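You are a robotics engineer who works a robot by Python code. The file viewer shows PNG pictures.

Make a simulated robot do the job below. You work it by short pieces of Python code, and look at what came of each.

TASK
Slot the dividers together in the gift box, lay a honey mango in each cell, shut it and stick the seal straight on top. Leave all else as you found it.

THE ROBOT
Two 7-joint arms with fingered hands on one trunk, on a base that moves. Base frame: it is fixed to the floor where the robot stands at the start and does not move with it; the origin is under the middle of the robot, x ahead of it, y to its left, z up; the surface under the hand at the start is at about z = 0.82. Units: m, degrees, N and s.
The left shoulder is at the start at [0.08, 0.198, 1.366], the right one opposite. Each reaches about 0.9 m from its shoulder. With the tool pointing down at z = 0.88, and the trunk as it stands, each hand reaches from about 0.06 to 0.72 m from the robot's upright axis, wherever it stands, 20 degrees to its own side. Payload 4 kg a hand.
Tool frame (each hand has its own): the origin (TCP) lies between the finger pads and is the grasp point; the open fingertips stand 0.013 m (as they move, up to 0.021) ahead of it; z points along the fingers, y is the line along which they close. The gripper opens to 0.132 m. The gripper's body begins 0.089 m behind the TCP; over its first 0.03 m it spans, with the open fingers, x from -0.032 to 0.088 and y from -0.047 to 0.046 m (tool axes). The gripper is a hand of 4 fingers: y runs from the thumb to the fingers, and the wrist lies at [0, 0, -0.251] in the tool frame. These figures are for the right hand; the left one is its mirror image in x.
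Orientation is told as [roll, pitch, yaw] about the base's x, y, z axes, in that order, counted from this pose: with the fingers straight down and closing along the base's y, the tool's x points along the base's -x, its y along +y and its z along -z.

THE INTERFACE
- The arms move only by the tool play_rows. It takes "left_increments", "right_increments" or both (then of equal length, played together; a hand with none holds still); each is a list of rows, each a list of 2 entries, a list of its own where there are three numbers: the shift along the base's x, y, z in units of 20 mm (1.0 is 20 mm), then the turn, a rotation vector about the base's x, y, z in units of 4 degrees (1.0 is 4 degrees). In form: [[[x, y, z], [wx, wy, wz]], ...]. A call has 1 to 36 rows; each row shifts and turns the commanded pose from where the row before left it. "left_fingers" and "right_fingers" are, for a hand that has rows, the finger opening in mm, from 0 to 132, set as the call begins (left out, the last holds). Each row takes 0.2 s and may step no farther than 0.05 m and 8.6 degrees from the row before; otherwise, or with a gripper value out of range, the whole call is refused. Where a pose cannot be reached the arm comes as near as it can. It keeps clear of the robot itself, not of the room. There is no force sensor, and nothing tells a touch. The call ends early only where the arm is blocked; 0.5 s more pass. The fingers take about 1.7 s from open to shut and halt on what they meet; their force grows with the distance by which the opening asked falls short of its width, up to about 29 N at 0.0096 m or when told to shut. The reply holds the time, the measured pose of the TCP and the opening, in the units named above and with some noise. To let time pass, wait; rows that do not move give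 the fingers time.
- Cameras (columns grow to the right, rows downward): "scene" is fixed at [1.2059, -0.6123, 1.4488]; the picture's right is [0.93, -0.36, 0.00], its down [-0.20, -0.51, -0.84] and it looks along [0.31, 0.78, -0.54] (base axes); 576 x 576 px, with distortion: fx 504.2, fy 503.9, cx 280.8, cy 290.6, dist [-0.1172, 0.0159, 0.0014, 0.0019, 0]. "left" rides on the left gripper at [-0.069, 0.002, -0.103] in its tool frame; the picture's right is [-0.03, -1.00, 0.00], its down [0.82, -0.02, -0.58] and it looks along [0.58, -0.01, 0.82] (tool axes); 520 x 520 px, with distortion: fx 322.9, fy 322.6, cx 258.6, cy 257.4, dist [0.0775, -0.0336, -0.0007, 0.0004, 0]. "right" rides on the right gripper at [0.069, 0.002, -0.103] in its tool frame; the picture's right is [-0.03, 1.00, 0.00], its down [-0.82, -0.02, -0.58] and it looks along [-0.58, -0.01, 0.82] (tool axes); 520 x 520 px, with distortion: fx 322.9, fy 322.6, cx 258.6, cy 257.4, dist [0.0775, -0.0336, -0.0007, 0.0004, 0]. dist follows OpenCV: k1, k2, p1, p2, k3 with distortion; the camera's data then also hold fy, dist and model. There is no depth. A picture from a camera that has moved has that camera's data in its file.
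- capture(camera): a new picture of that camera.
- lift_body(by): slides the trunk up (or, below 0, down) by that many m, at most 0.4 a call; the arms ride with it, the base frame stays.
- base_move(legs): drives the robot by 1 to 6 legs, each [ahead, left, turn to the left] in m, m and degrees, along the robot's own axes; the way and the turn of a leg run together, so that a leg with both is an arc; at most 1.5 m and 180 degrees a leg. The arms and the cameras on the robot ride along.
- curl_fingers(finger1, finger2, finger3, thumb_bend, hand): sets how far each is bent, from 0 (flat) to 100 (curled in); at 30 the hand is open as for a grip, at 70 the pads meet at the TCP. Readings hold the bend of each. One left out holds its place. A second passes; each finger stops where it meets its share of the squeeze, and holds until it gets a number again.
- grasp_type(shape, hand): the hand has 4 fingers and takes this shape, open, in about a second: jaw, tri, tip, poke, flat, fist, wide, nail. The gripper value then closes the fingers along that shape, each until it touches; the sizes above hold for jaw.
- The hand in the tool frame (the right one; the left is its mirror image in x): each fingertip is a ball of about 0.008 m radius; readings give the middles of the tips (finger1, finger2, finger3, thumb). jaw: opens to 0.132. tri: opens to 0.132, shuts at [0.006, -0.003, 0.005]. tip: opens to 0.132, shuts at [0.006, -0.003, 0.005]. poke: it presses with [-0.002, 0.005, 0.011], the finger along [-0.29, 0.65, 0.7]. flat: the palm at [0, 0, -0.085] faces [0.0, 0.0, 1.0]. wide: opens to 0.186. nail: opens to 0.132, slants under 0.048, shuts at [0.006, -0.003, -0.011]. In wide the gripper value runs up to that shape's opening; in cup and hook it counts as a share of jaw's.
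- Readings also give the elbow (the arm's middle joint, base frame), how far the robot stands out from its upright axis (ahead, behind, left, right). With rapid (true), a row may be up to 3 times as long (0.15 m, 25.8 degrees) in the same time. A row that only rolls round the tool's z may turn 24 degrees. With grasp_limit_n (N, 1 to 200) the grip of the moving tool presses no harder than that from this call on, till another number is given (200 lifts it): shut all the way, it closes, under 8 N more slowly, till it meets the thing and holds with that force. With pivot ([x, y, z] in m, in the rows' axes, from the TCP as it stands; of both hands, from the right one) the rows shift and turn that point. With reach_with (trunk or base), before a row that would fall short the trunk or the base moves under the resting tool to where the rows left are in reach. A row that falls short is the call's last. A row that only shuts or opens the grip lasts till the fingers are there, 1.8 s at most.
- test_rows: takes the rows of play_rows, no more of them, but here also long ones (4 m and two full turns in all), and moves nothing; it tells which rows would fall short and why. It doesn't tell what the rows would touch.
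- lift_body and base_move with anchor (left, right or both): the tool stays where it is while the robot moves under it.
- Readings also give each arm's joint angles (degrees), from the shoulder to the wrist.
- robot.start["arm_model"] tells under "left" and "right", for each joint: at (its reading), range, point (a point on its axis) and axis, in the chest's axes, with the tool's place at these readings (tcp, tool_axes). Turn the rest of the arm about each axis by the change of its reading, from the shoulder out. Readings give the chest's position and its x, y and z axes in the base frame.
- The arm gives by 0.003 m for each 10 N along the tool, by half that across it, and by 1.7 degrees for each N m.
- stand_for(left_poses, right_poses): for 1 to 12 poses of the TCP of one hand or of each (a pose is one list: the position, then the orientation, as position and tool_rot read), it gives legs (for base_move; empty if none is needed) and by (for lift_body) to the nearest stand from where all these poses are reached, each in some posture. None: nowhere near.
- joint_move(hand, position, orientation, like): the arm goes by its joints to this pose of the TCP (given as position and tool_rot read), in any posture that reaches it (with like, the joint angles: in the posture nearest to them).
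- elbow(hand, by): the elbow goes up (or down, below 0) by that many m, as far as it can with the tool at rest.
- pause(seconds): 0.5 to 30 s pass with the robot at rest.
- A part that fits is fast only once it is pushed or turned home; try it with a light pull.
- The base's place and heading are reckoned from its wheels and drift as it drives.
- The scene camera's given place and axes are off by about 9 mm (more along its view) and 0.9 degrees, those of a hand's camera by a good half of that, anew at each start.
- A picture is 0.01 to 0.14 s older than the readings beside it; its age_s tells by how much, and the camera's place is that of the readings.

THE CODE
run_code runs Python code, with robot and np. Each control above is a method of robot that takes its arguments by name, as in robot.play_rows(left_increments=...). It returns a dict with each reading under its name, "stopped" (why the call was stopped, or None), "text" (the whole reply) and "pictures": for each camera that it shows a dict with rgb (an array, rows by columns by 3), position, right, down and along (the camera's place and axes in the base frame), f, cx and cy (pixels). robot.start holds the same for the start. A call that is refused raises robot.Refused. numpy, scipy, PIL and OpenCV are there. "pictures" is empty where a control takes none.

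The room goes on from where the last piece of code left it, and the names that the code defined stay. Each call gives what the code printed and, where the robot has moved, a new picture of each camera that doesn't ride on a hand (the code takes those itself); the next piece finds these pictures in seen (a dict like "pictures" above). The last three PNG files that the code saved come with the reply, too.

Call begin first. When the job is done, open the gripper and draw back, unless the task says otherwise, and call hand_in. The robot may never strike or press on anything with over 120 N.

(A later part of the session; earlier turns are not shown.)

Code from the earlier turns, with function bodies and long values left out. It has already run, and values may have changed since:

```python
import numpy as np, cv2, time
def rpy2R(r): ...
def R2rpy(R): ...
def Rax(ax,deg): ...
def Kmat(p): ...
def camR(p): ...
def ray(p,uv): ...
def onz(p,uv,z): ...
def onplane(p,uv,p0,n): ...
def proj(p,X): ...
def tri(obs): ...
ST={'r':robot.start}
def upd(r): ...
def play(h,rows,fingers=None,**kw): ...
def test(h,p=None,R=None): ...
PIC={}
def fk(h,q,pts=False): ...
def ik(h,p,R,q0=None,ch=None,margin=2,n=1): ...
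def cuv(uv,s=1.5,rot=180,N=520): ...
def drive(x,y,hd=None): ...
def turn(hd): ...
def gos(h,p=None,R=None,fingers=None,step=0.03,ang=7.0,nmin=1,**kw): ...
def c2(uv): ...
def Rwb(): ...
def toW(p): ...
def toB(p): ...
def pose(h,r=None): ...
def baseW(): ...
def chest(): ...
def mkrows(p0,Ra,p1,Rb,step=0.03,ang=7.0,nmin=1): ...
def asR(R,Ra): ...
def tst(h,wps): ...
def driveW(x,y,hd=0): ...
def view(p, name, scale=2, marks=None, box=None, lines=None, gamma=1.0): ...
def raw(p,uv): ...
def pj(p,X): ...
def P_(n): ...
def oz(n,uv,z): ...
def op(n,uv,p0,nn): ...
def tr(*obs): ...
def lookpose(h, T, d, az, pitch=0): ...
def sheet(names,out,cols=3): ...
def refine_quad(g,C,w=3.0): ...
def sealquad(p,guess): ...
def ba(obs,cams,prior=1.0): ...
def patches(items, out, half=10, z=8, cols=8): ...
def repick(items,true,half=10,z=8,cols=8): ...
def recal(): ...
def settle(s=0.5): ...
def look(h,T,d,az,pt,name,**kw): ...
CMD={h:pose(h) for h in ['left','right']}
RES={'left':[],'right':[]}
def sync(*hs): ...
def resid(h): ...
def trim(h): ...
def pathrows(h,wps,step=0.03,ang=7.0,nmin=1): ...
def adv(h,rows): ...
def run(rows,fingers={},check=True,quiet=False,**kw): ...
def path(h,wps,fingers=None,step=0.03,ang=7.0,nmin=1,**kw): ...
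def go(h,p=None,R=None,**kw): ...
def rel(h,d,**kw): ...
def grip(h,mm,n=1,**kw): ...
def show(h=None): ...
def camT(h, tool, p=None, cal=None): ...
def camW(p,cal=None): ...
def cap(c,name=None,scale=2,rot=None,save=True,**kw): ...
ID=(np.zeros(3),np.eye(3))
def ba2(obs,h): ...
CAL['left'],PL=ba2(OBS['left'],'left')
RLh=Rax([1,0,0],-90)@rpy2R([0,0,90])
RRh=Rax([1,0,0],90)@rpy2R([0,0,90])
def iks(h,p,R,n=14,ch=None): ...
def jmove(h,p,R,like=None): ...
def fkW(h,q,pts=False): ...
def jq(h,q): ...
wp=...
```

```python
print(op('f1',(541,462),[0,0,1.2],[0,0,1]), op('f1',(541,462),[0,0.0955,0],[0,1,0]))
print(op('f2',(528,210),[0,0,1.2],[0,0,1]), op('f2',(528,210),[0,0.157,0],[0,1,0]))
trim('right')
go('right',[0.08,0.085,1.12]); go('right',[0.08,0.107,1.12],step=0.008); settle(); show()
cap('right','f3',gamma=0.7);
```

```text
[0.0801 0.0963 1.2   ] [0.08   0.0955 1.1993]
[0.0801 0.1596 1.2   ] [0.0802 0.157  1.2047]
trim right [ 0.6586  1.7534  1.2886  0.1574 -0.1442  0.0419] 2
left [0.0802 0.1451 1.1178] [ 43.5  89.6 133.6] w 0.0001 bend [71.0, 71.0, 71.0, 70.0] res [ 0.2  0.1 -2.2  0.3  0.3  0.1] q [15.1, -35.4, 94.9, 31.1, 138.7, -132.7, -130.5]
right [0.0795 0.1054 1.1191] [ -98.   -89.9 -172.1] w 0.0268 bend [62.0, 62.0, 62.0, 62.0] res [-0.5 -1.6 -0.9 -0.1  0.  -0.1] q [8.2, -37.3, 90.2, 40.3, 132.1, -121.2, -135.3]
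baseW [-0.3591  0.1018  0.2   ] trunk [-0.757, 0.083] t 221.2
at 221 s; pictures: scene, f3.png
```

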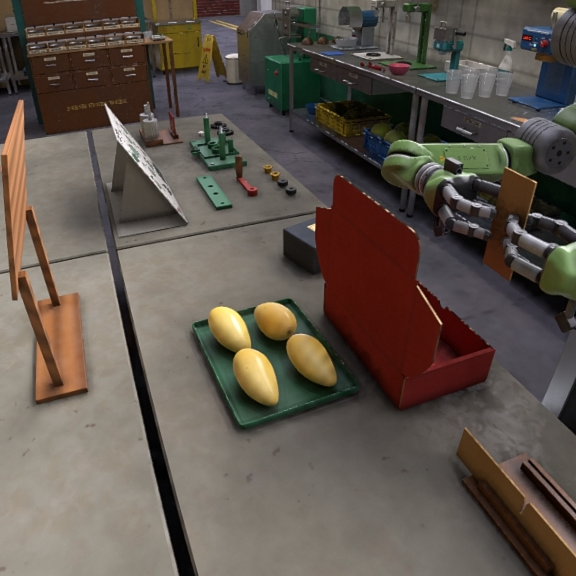

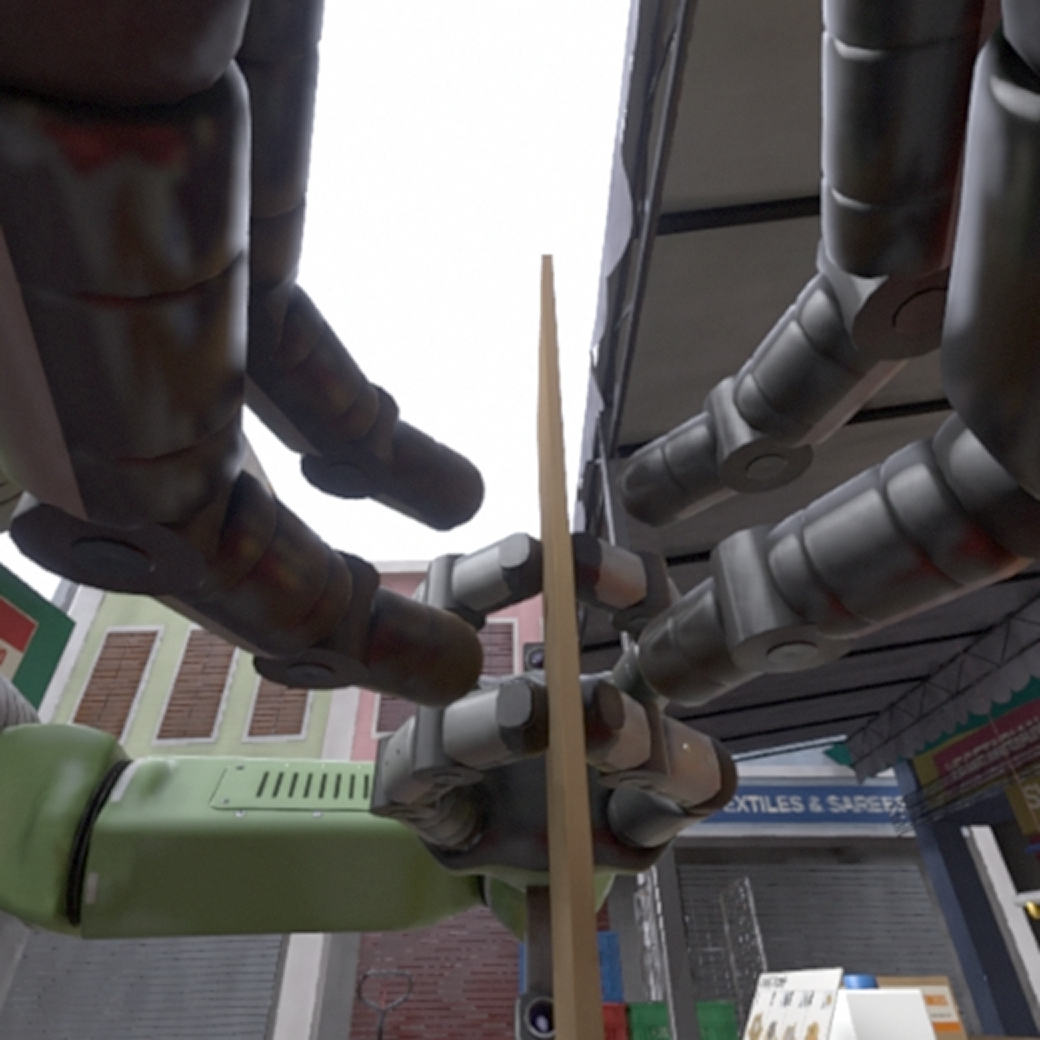

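```python
q=camT('right',ID); print(op(q,(547,255),[-0.0805,0,0],[1,0,0]))
rel('right',[-0.0005,0.002,0])
grip('right',0,grasp_limit_n=25); settle(); cap('right','f4',save=False)
grip('left',26); settle()
rel('left',[0,0.06,0],step=0.015); settle(); show()
cap('right','f5',gamma=0.7); cap('left','f6',gamma=0.7);
```

```text
[-0.0805 -0.0011 -0.0083]
left [0.0815 0.206  1.1182] [ 48.6  89.8 138.7] w 0.0264 bend [62.0, 62.0, 62.0, 62.0] res [ 1.5  1.  -1.8  0.1  0.2  0.1] q [23.6, -28.5, 90.6, 29.1, 152.0, -149.8, -117.0]
right [0.079  0.1085 1.1188] [-86.7 -89.9 176.7] w 0.0005 bend [71.0, 71.0, 71.0, 70.0] res [-0.5 -0.5 -1.2 -0.2  0.  -0. ] q [7.8, -38.3, 92.8, 37.7, 131.6, -120.7, -136.7]
baseW [-0.3591  0.1018  0.2   ] trunk [-0.754, 0.086] t 228.6
at 229 s; pictures: scene, f5.png, f6.png
```

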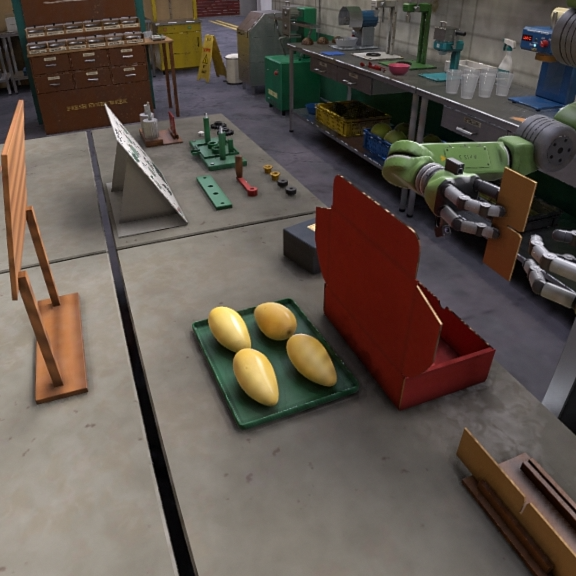

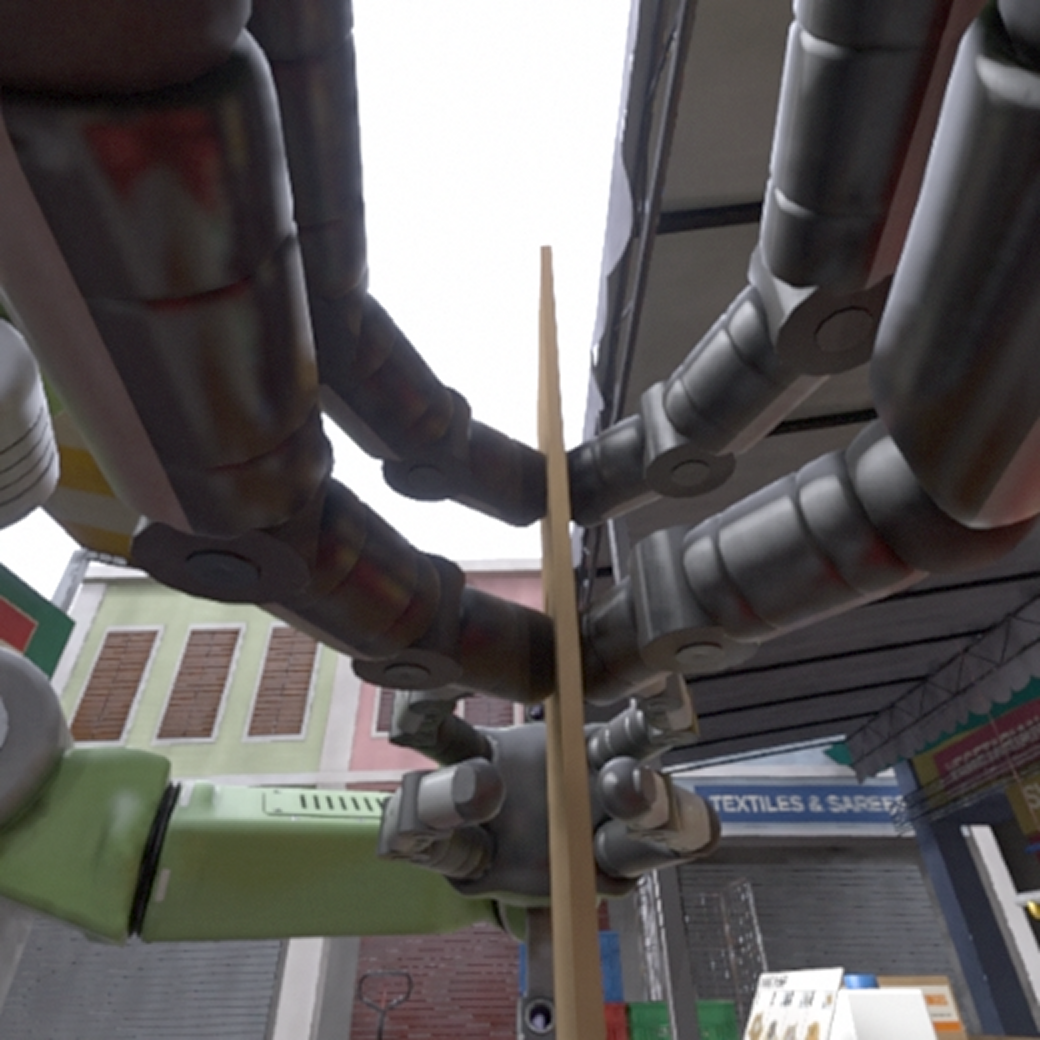

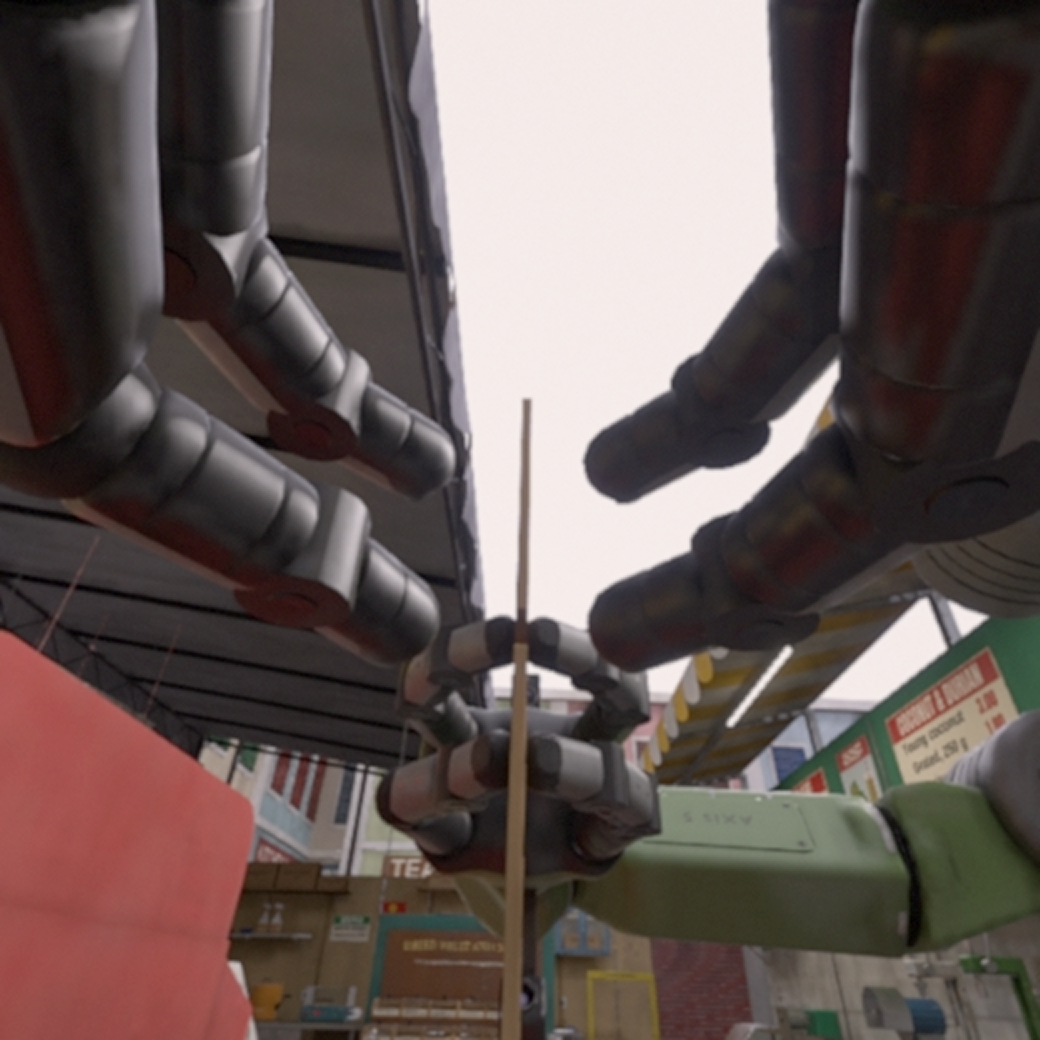

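```python
path('left',[([0.11,0.33,1.06],Rax([1,0,0],-35)@rpy2R([0,0,90]))])
path('right',[([0.08,0.04,1.12],RRh),([0.09,-0.02,1.06],Rax([1,0,0],45)@rpy2R([0,0,90])),([0.1,-0.04,1.02],[0,0,80]),([0.11,-0.04,1.01],[0,0,0])])
go('left',[0.11,0.09,1.0],Rax([1,0,0],-35)@rpy2R([0,0,90]),fingers=80); settle(); show()
cap('left','g1',gamma=0.7); cap('right','g2',gamma=0.7);
```

```text
Traceback (most recent call last):
  File "code44", line 2, in <module>
    path('left',[([0.11,0.33,1.06],Rax([1,0,0],-35)@rpy2R([0,0,90]))])
    ~~~~^^^^^^^^^^^^^^^^^^^^^^^^^^^^^^^^^^^^^^^^^^^^^^^^^^^^^^^^^^^^^^
RuntimeError: left hand would fall short: row 4, 5, 6, 7, 8 (row 4: joint 3, 6 at its end (1 is at the shoulder); short by 0.01 m and 4.0 degrees; the last pose is in reach with the trunk moved by 0.05 m; with reach_with the robot looks for a place from which the rows are in reach)
left fingertips at the last pose, as now bent (base frame): [[1.854, -0.35, 1.045], [1.856, -0.32, 1.065], [1.814, -0.317, 1.065], [1.812, -0.346, 1.045]]
at 229 s; pictures: scene
```

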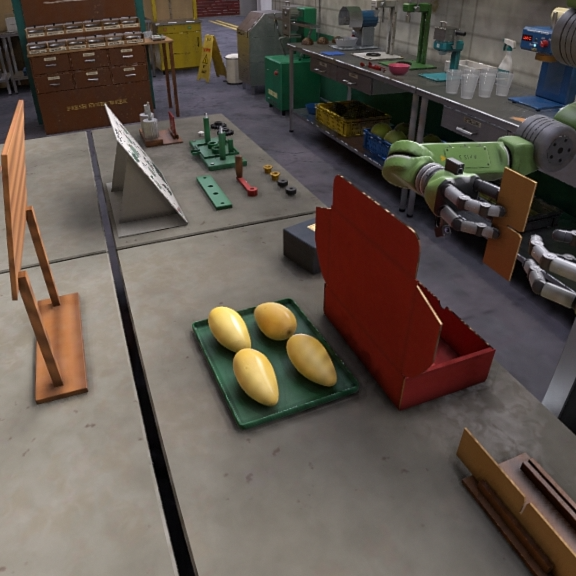

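```python
def lift(by,**kw):
    t0=ST['r']['trunk travel left (down, up)'][1]; upd(robot.lift_body(by=by,**kw)); d=t0-ST['r']['trunk travel left (down, up)'][1]
    for h in CMD:
        if kw.get('anchor') not in (h,'both'): CMD[h]=(CMD[h][0]+[0,0,d],CMD[h][1])
        RES[h]=[resid(h)]
    show()
lift(0.06)
path('left',[([0.11,0.28,1.05],Rax([1,0,0],-35)@rpy2R([0,0,90]))])
path('right',[([0.08,0.04,1.15],RRh),([0.09,-0.02,1.06],Rax([1,0,0],45)@rpy2R([0,0,90])),([0.1,-0.04,1.01],[0,0,80]),([0.11,-0.04,1.0],[0,0,0])])
go('left',[0.11,0.09,1.0],Rax([1,0,0],-35)@rpy2R([0,0,90]),fingers=80); settle(); show()
cap('left','g1',gamma=0.7); cap('right','g2',gamma=0.7);
```

```text
left [0.0816 0.2049 1.1795] [ 42.8  89.7 133. ] w 0.0264 bend [62.0, 62.0, 62.0, 62.0] res [ 1.6 -0.1 -0.5  0.2  0.2  0.2] q [23.4, -28.6, 90.8, 28.9, 151.7, -149.6, -117.3]
right [0.0787 0.109  1.1776] [-86.  -89.9 176. ] w 0.0005 bend [71.0, 71.0, 71.0, 70.0] res [-0.8  0.  -2.4 -0.2  0.  -0. ] q [7.8, -38.5, 93.0, 37.8, 131.6, -120.6, -136.7]
baseW [-0.3591  0.1018  0.2   ] trunk [-0.814, 0.026] t 229.9
left [0.1097 0.0907 0.9988] [ 0.1 35.  90.1] w 0.0789 bend [46.0, 46.0, 46.0, 47.0] res [-0.3  0.7 -1.2 -0.   0.1  0. ] q [-9.9, -21.7, 72.5, 55.3, 76.1, -120.7, -121.5]
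right [ 0.1097 -0.0419  1.0007] [-0.2  0.5 -0.2] w 0.0005 bend [71.0, 71.0, 71.0, 70.0] res [-0.3 -1.9  0.7 -0.2  0.5 -0.2] q [-7.8, -27.7, 92.3, 41.5, 50.4, -135.3, -31.4]
baseW [-0.3591  0.1018  0.2   ] trunk [-0.799, 0.041] t 240.6
at 241 s; pictures: scene, g1.png, g2.png
```

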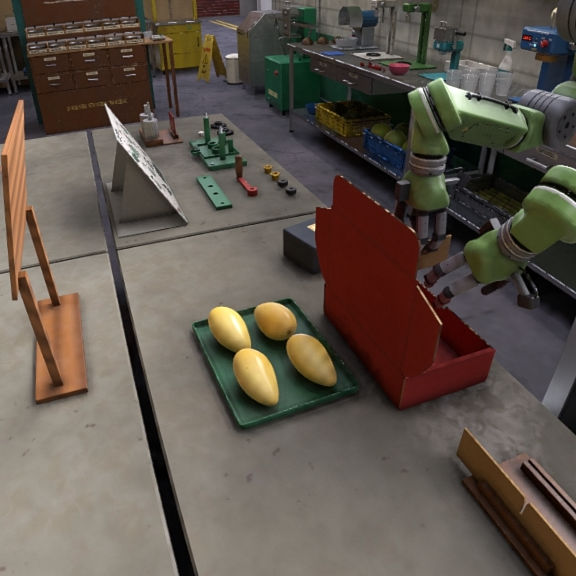

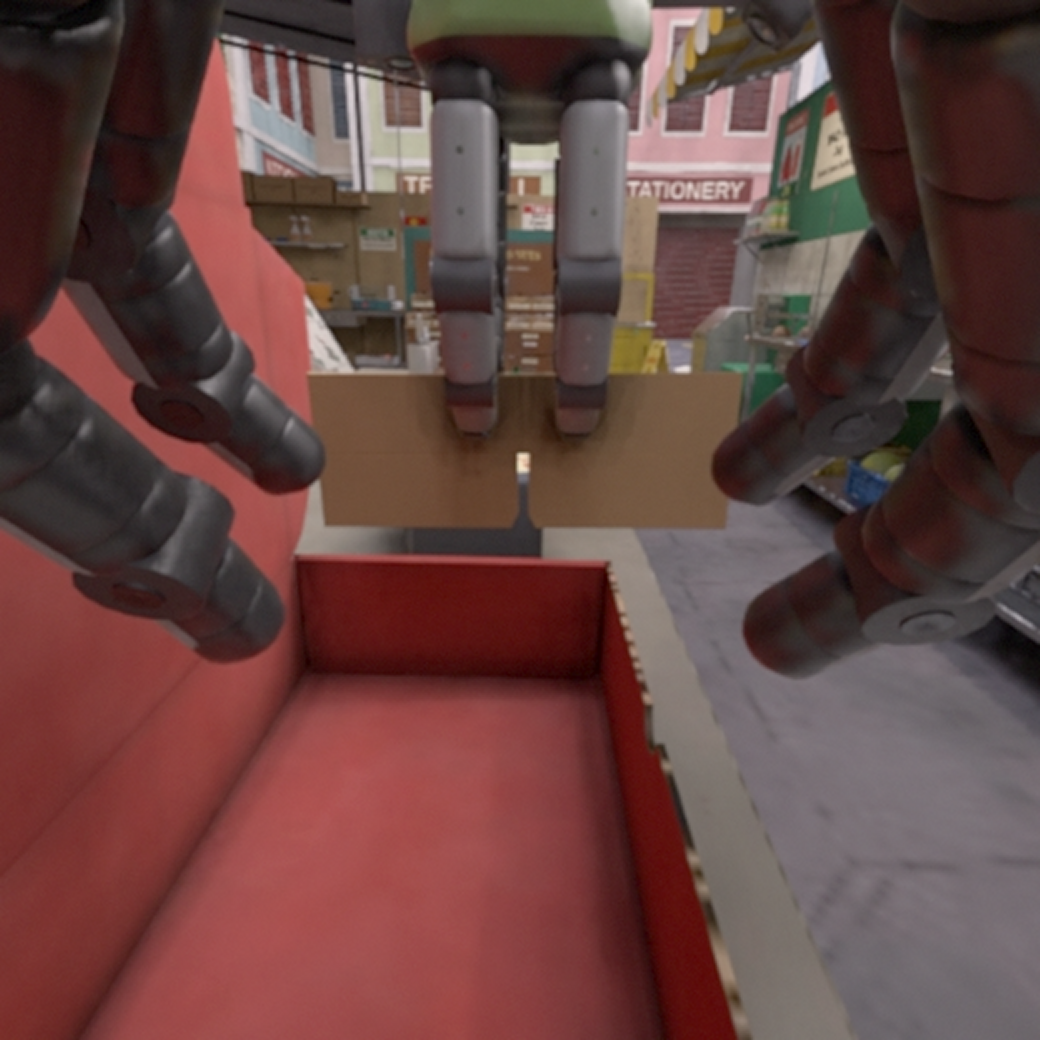

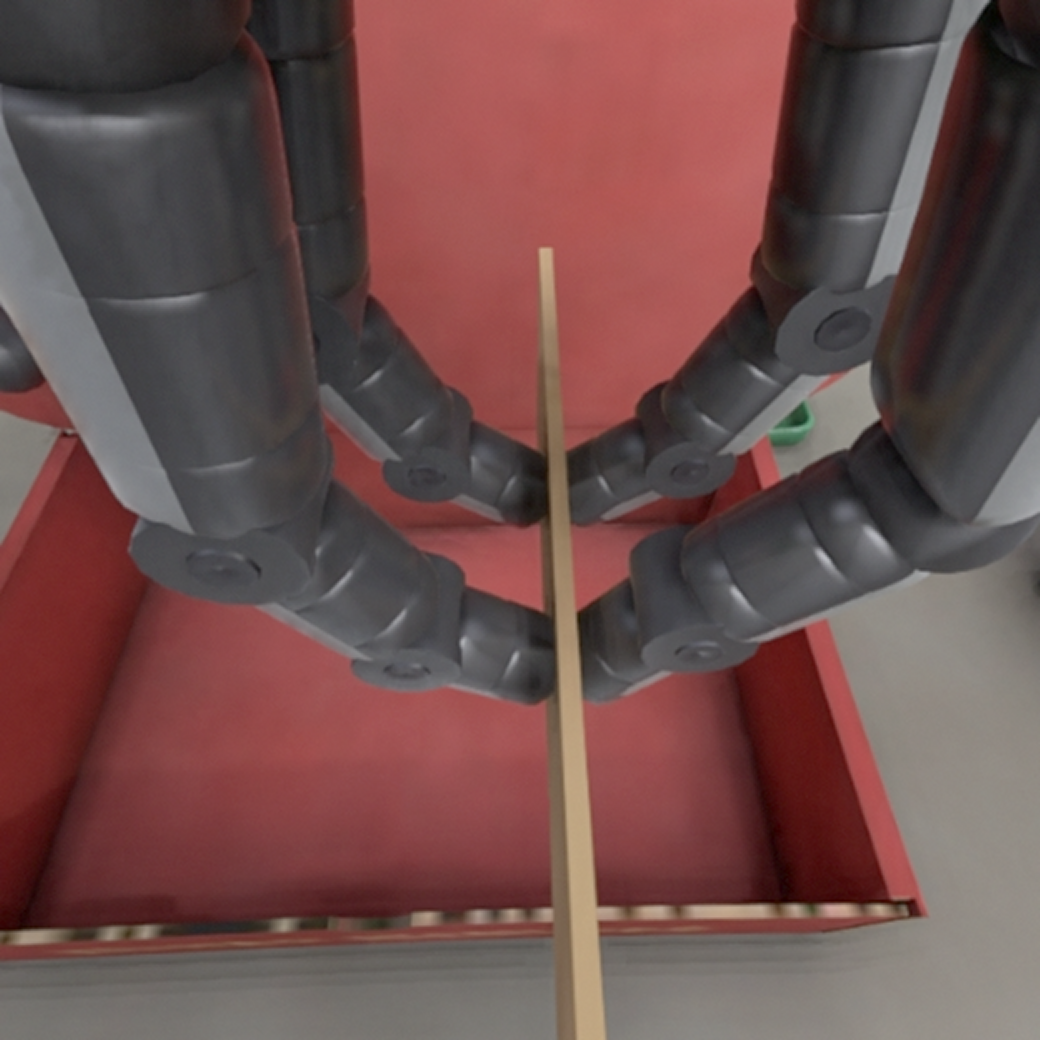

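```python
tp,R=PIC['g2']['best']
for n,uv in dict(TL=(309,374),TR=(742,373),BL=(325,526),BR=(725,528),slot=(524,453),mouth=(523.5,527),sl=(517,480),sr=(530,480)).items():
    X=op('g1',uv,tp+[0,0.0015,0],R[:,1]); print(n,X,R.T@(X-tp))
RL20=Rax([0,0,1],0.3)@Rax([1,0,0],-20)@rpy2R([0,0,90])
GL=np.array([0.2098,0.3965+0.085,0.8657])-RL20@[0,0,0.005]
go('right',[0.11,-0.15,1.0])
path('left',[([0.12,0.3,1.0],RL20),(GL+[0,0,0.1],RL20)],fingers=26)
print(tst('left',[(GL,RL20)]))
go('left',GL+[0,0,0.045]); go('left',GL,step=0.012); settle(); trim('left'); show()
cap('left','g3',marks=[PL['Ll'],PL['Lm'],PL['Lr']],gamma=0.7);
```

```text
TL [ 0.1907 -0.0405  1.0085] [-0.0815  0.0015 -0.0093]
TR [ 0.0322 -0.04    1.012 ] [ 0.077   0.0015 -0.0116]
BL [ 0.1901 -0.0407  0.9488] [-0.0814  0.0015  0.0504]
BR [ 0.0308 -0.0402  0.9522] [0.078  0.0015 0.0483]
slot [ 0.1108 -0.0403  0.9808] [-0.0018  0.0015  0.019 ]
mouth [ 0.1104 -0.0404  0.9504] [-0.0016  0.0015  0.0494]
sl [ 0.1133 -0.0404  0.9699] [-0.0044  0.0015  0.0299]
sr [ 0.1082 -0.0403  0.9701] [0.0007 0.0015 0.0298]
every row is in reach
trim left [ 0.4988  0.2022 -1.2826 -0.0298 -0.0854  0.074 ] 6
left [0.2114 0.4834 0.8681] [-0.2 20.  90.3] w 0.0253 bend [62.0, 62.0, 62.0, 62.0] res [ 1.1  0.  -1.   0.  -0.1 -0. ] q [28.8, 36.7, 18.4, 27.6, 54.6, -112.7, -172.5]
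right [ 0.1099 -0.1514  0.9998] [-0.2  0.3 -0.2] w 0.0005 bend [71.0, 71.0, 71.0, 70.0] res [-0.1 -1.4 -0.2 -0.2  0.3 -0.2] q [8.2, -27.3, 92.2, 42.9, 52.4, -138.2, -45.4]
baseW [-0.3591  0.1018  0.2   ] trunk [-0.791, 0.049] t 249.8
at 250 s; pictures: scene, g3.png
```

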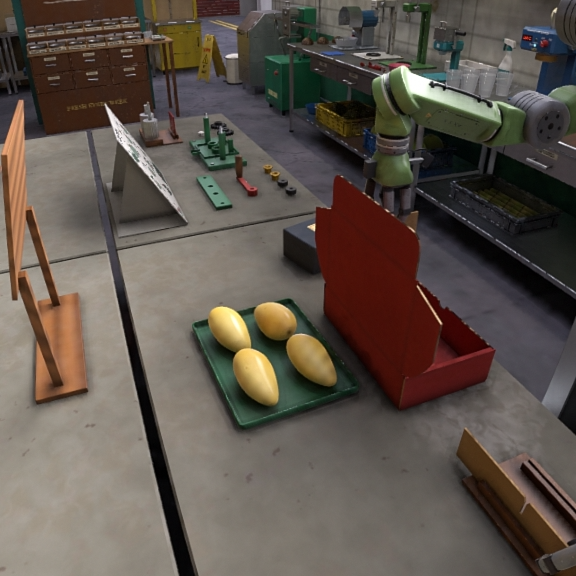

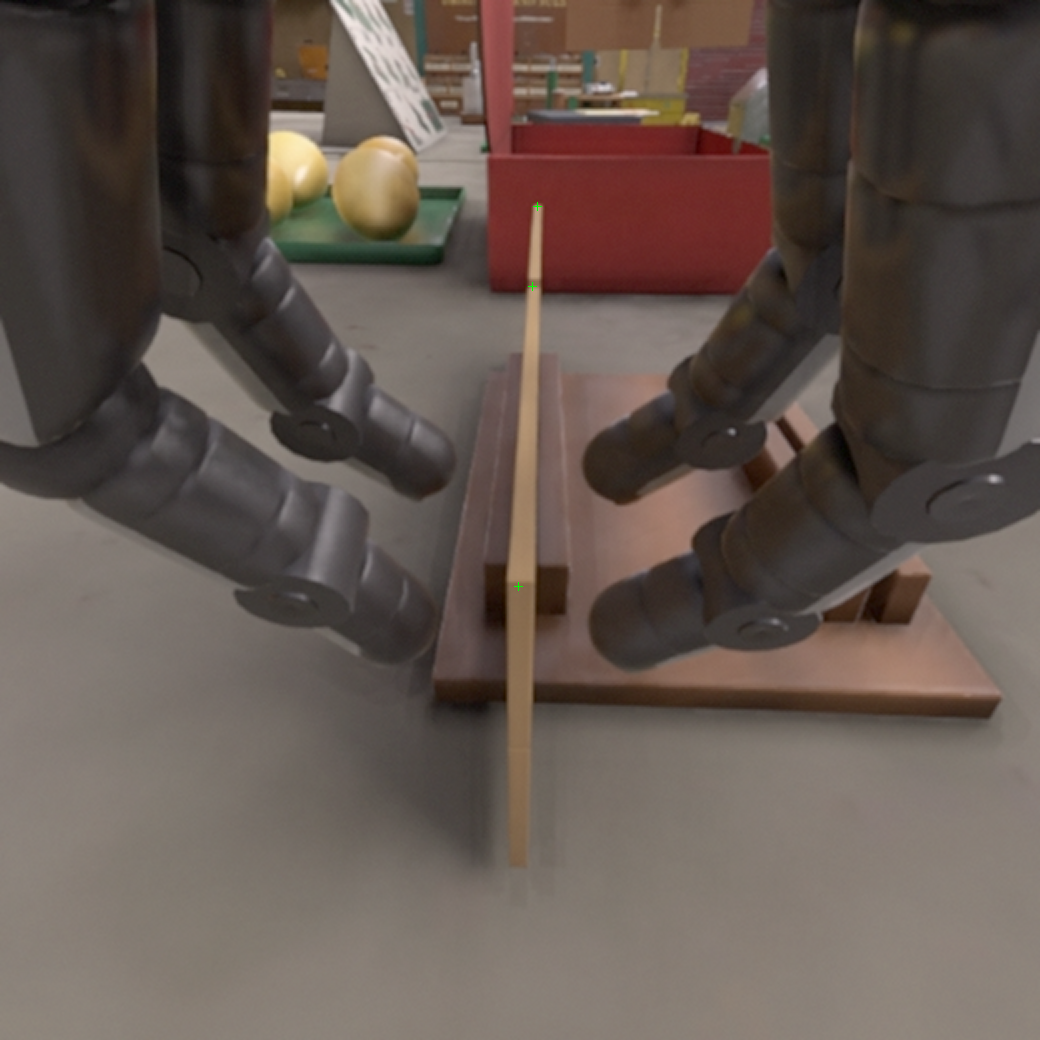

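```python
rel('left',[-0.0013,0,0]); grip('left',0,grasp_limit_n=25); settle(); show('left')
cap('left','g4',save=False)
rel('left',[0,0,0.03],step=0.008); rel('left',[0,0,0.08]); settle(); show('left')
cap('left','g5',gamma=0.7); view(PIC['g4'],'g4',gamma=0.7);
```

```text
left [0.2097 0.4834 0.8686] [-0.2 20.  90.3] w 0.0002 bend [71.0, 71.0, 71.0, 71.0] res [ 0.7 -0.  -0.5  0.  -0.1 -0. ] q [28.9, 35.8, 19.2, 28.1, 54.8, -113.2, -172.2]
left [0.2089 0.4815 0.9778] [-0.1 20.  90.3] w 0.0002 bend [71.0, 71.0, 71.0, 71.0] res [-0.1 -1.9 -1.3  0.  -0.  -0. ] q [28.8, 26.9, 43.8, 26.2, 67.9, -133.8, -155.4]
at 255 s; pictures: scene, g5.png, g4.png
```

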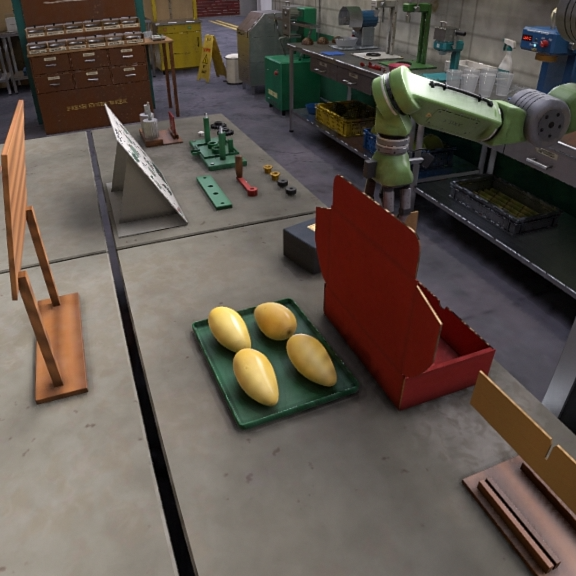

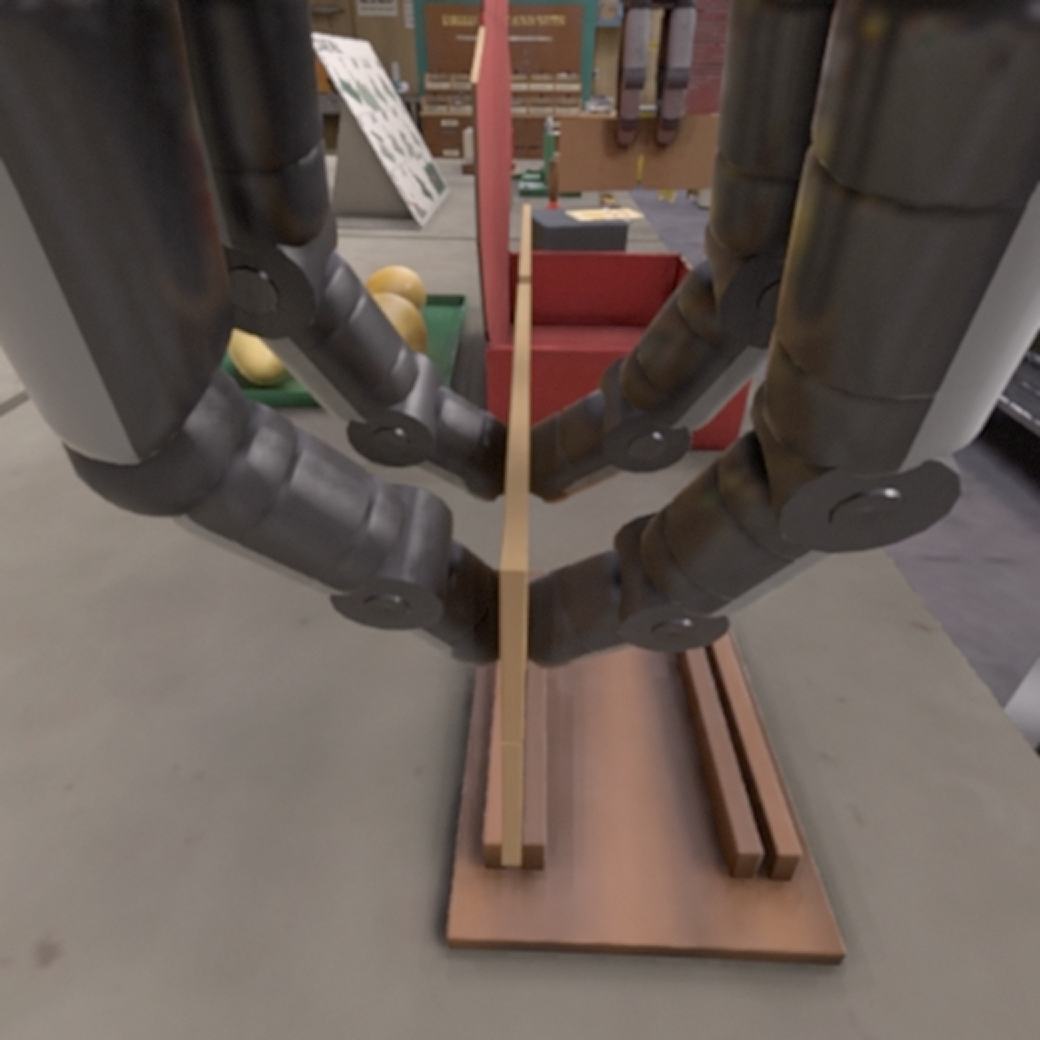

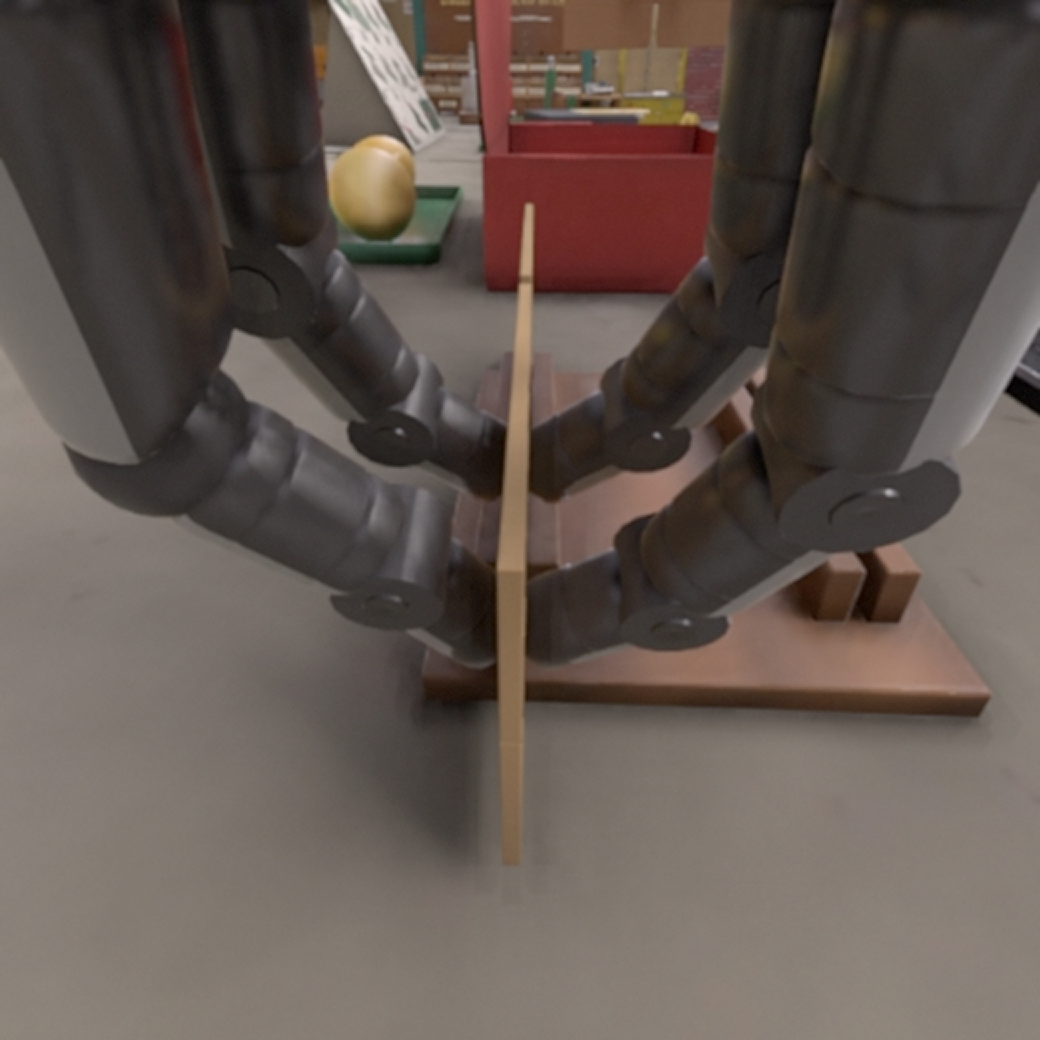

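```python
go('right',[0.11,-0.22,1.02])
RLb=Rax([0,0,1],0.17)@RL20
path('left',[([0.152,0.45,0.965],RLb),([0.152,0.0919,0.955],RLb)]); settle()
cap('left','h1',gamma=0.7)
go('left',[0.152,0.0919,0.875],step=0.015); settle(); trim('left'); show()
cap('left','h2',gamma=0.7)
go('right',[0.11,-0.02,1.0]); settle(); cap('right','h3',gamma=0.7); show('right')
```

```text
trim left [ 0.2032 -0.0862 -0.122   0.0354 -0.0497 -0.0162] 12
left [0.1521 0.0923 0.8769] [-0.2 19.8 90.3] w 0.0002 bend [71.0, 71.0, 71.0, 71.0] res [-0.1  0.5  2.   0.2 -0.1 -0.1] q [-15.9, -4.5, 55.8, 38.2, 50.4, -101.0, -133.8]
right [ 0.1101 -0.2196  1.0194] [-0.3  0.4 -0.2] w 0.0005 bend [71.0, 71.0, 71.0, 70.0] res [ 0.1  0.4 -0.6 -0.3  0.4 -0.2] q [17.8, -21.5, 88.2, 42.2, 53.9, -140.3, -53.4]
baseW [-0.3591  0.1018  0.2   ] trunk [-0.806, 0.034] t 263.1
right [ 0.1102 -0.0177  0.9996] [-0.1  0.2  0. ] w 0.0005 bend [71.0, 71.0, 71.0, 70.0] res [ 0.2  2.3 -0.4 -0.1  0.2  0. ] q [-11.0, -26.3, 90.5, 41.1, 49.4, -133.5, -29.4]
at 266 s; pictures: scene, h1.png, h2.png, h3.png
```

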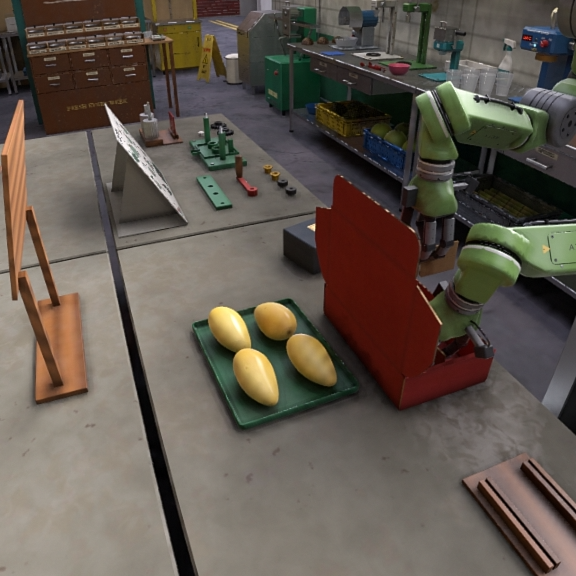

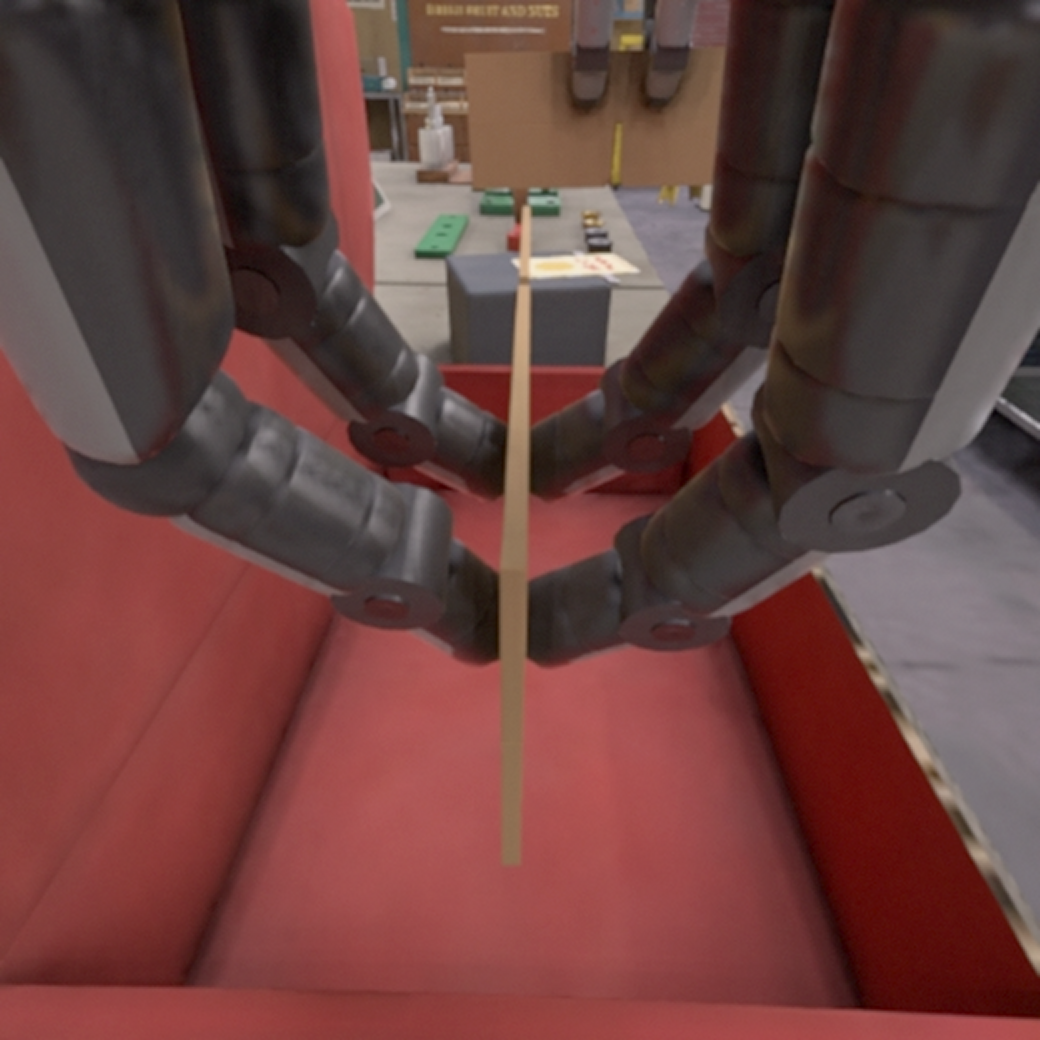

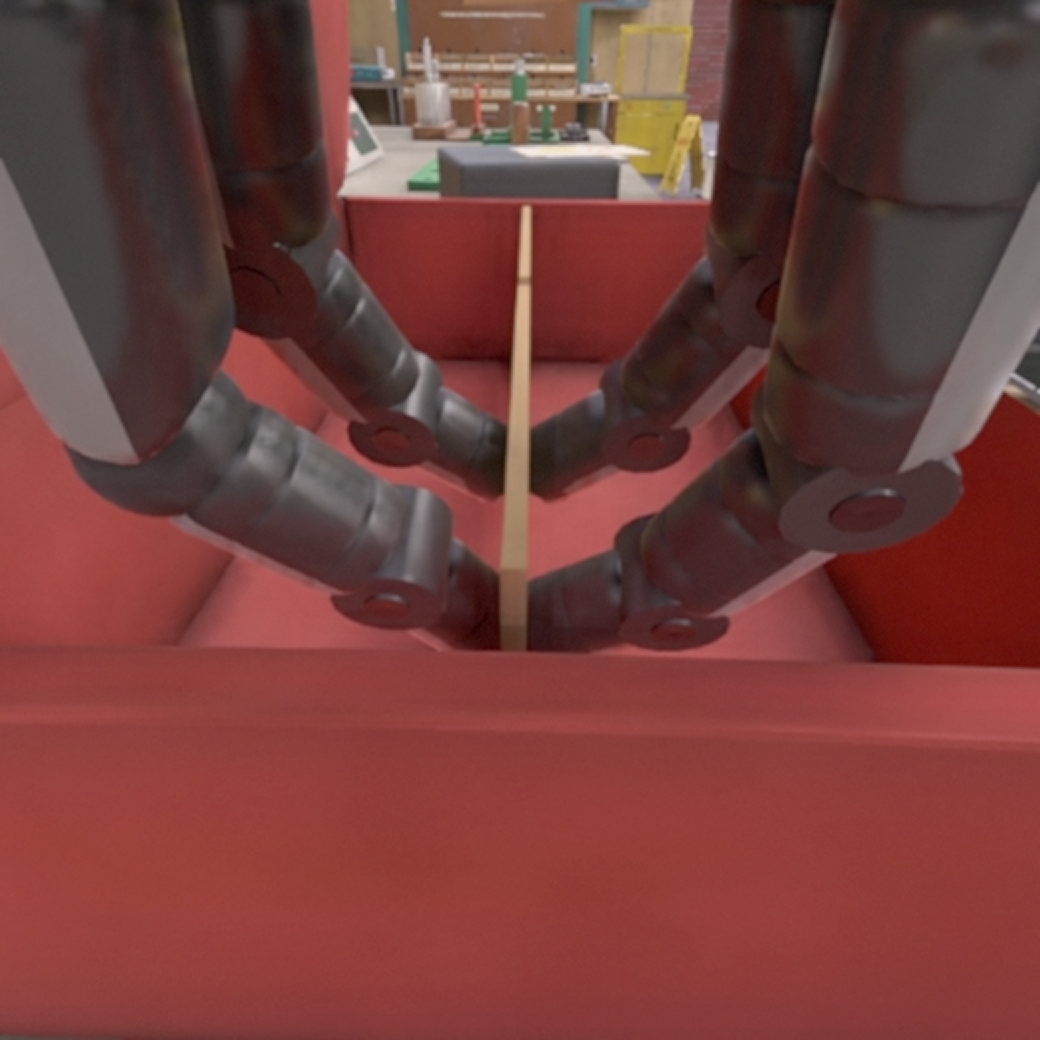

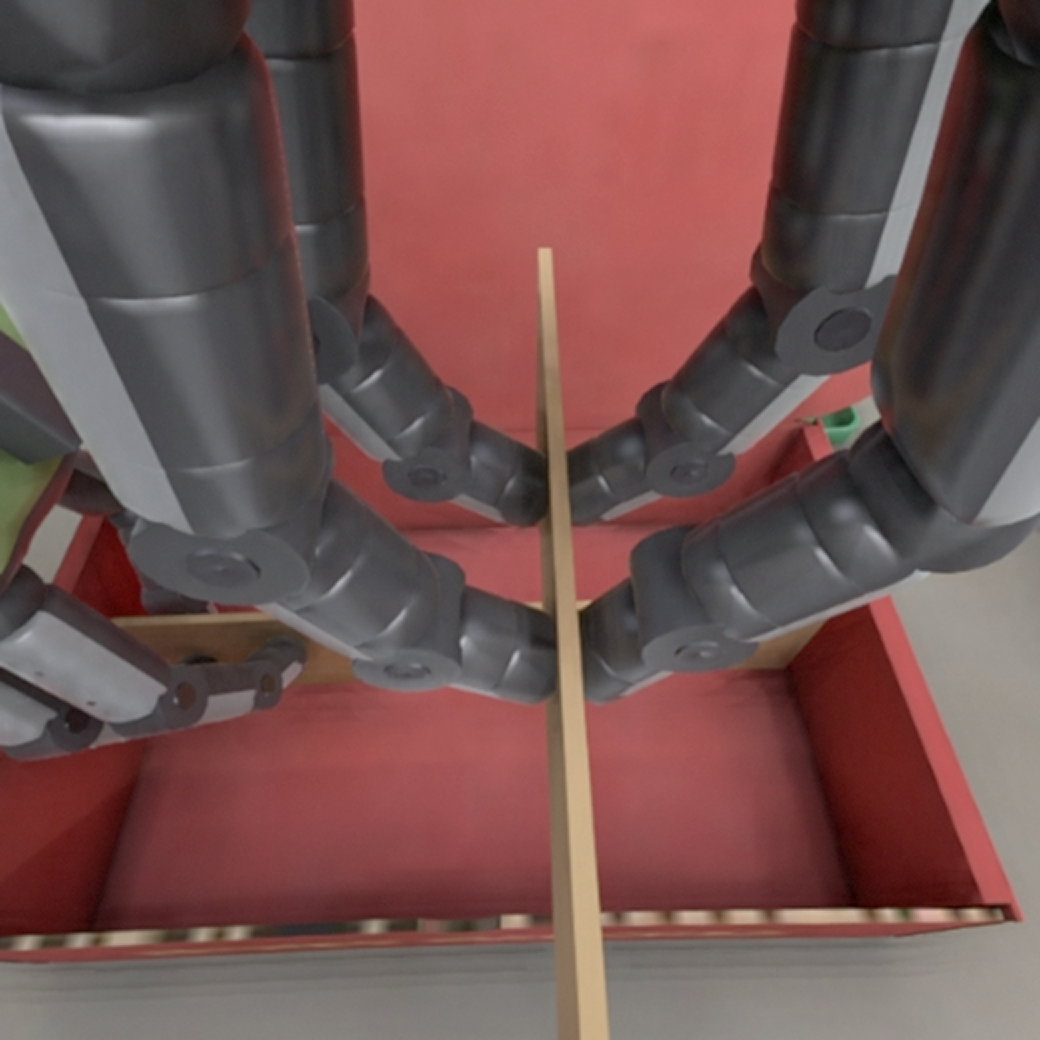

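```python
go('left',[0.152,0.0919,0.8635],step=0.004); settle(); show('left')
go('right',[0.152,-0.02,0.97]); settle(); trim('right'); show('right')
cap('right','h4',gamma=0.7); cap('left','h5',gamma=0.7);
```

```text
left [0.1522 0.0927 0.8628] [-0.2 20.1 90.3] w 0.0002 bend [71.0, 71.0, 71.0, 71.0] res [ 0.2  0.8 -0.7 -0.1 -0.1 -0.1] q [-15.8, -3.6, 54.3, 36.5, 49.3, -98.2, -135.8]
trim right [-0.3416  0.2402 -0.8    -0.1436  0.3242 -0.1233] 6
right [ 0.1518 -0.0185  0.9683] [-0.1  0.2  0. ] w 0.0006 bend [71.0, 71.0, 71.0, 70.0] res [ 0.2  1.3 -0.9  0.  -0.1  0.1] q [-9.9, -12.9, 78.0, 35.9, 44.6, -126.2, -35.2]
at 269 s; pictures: scene, h4.png, h5.png
```

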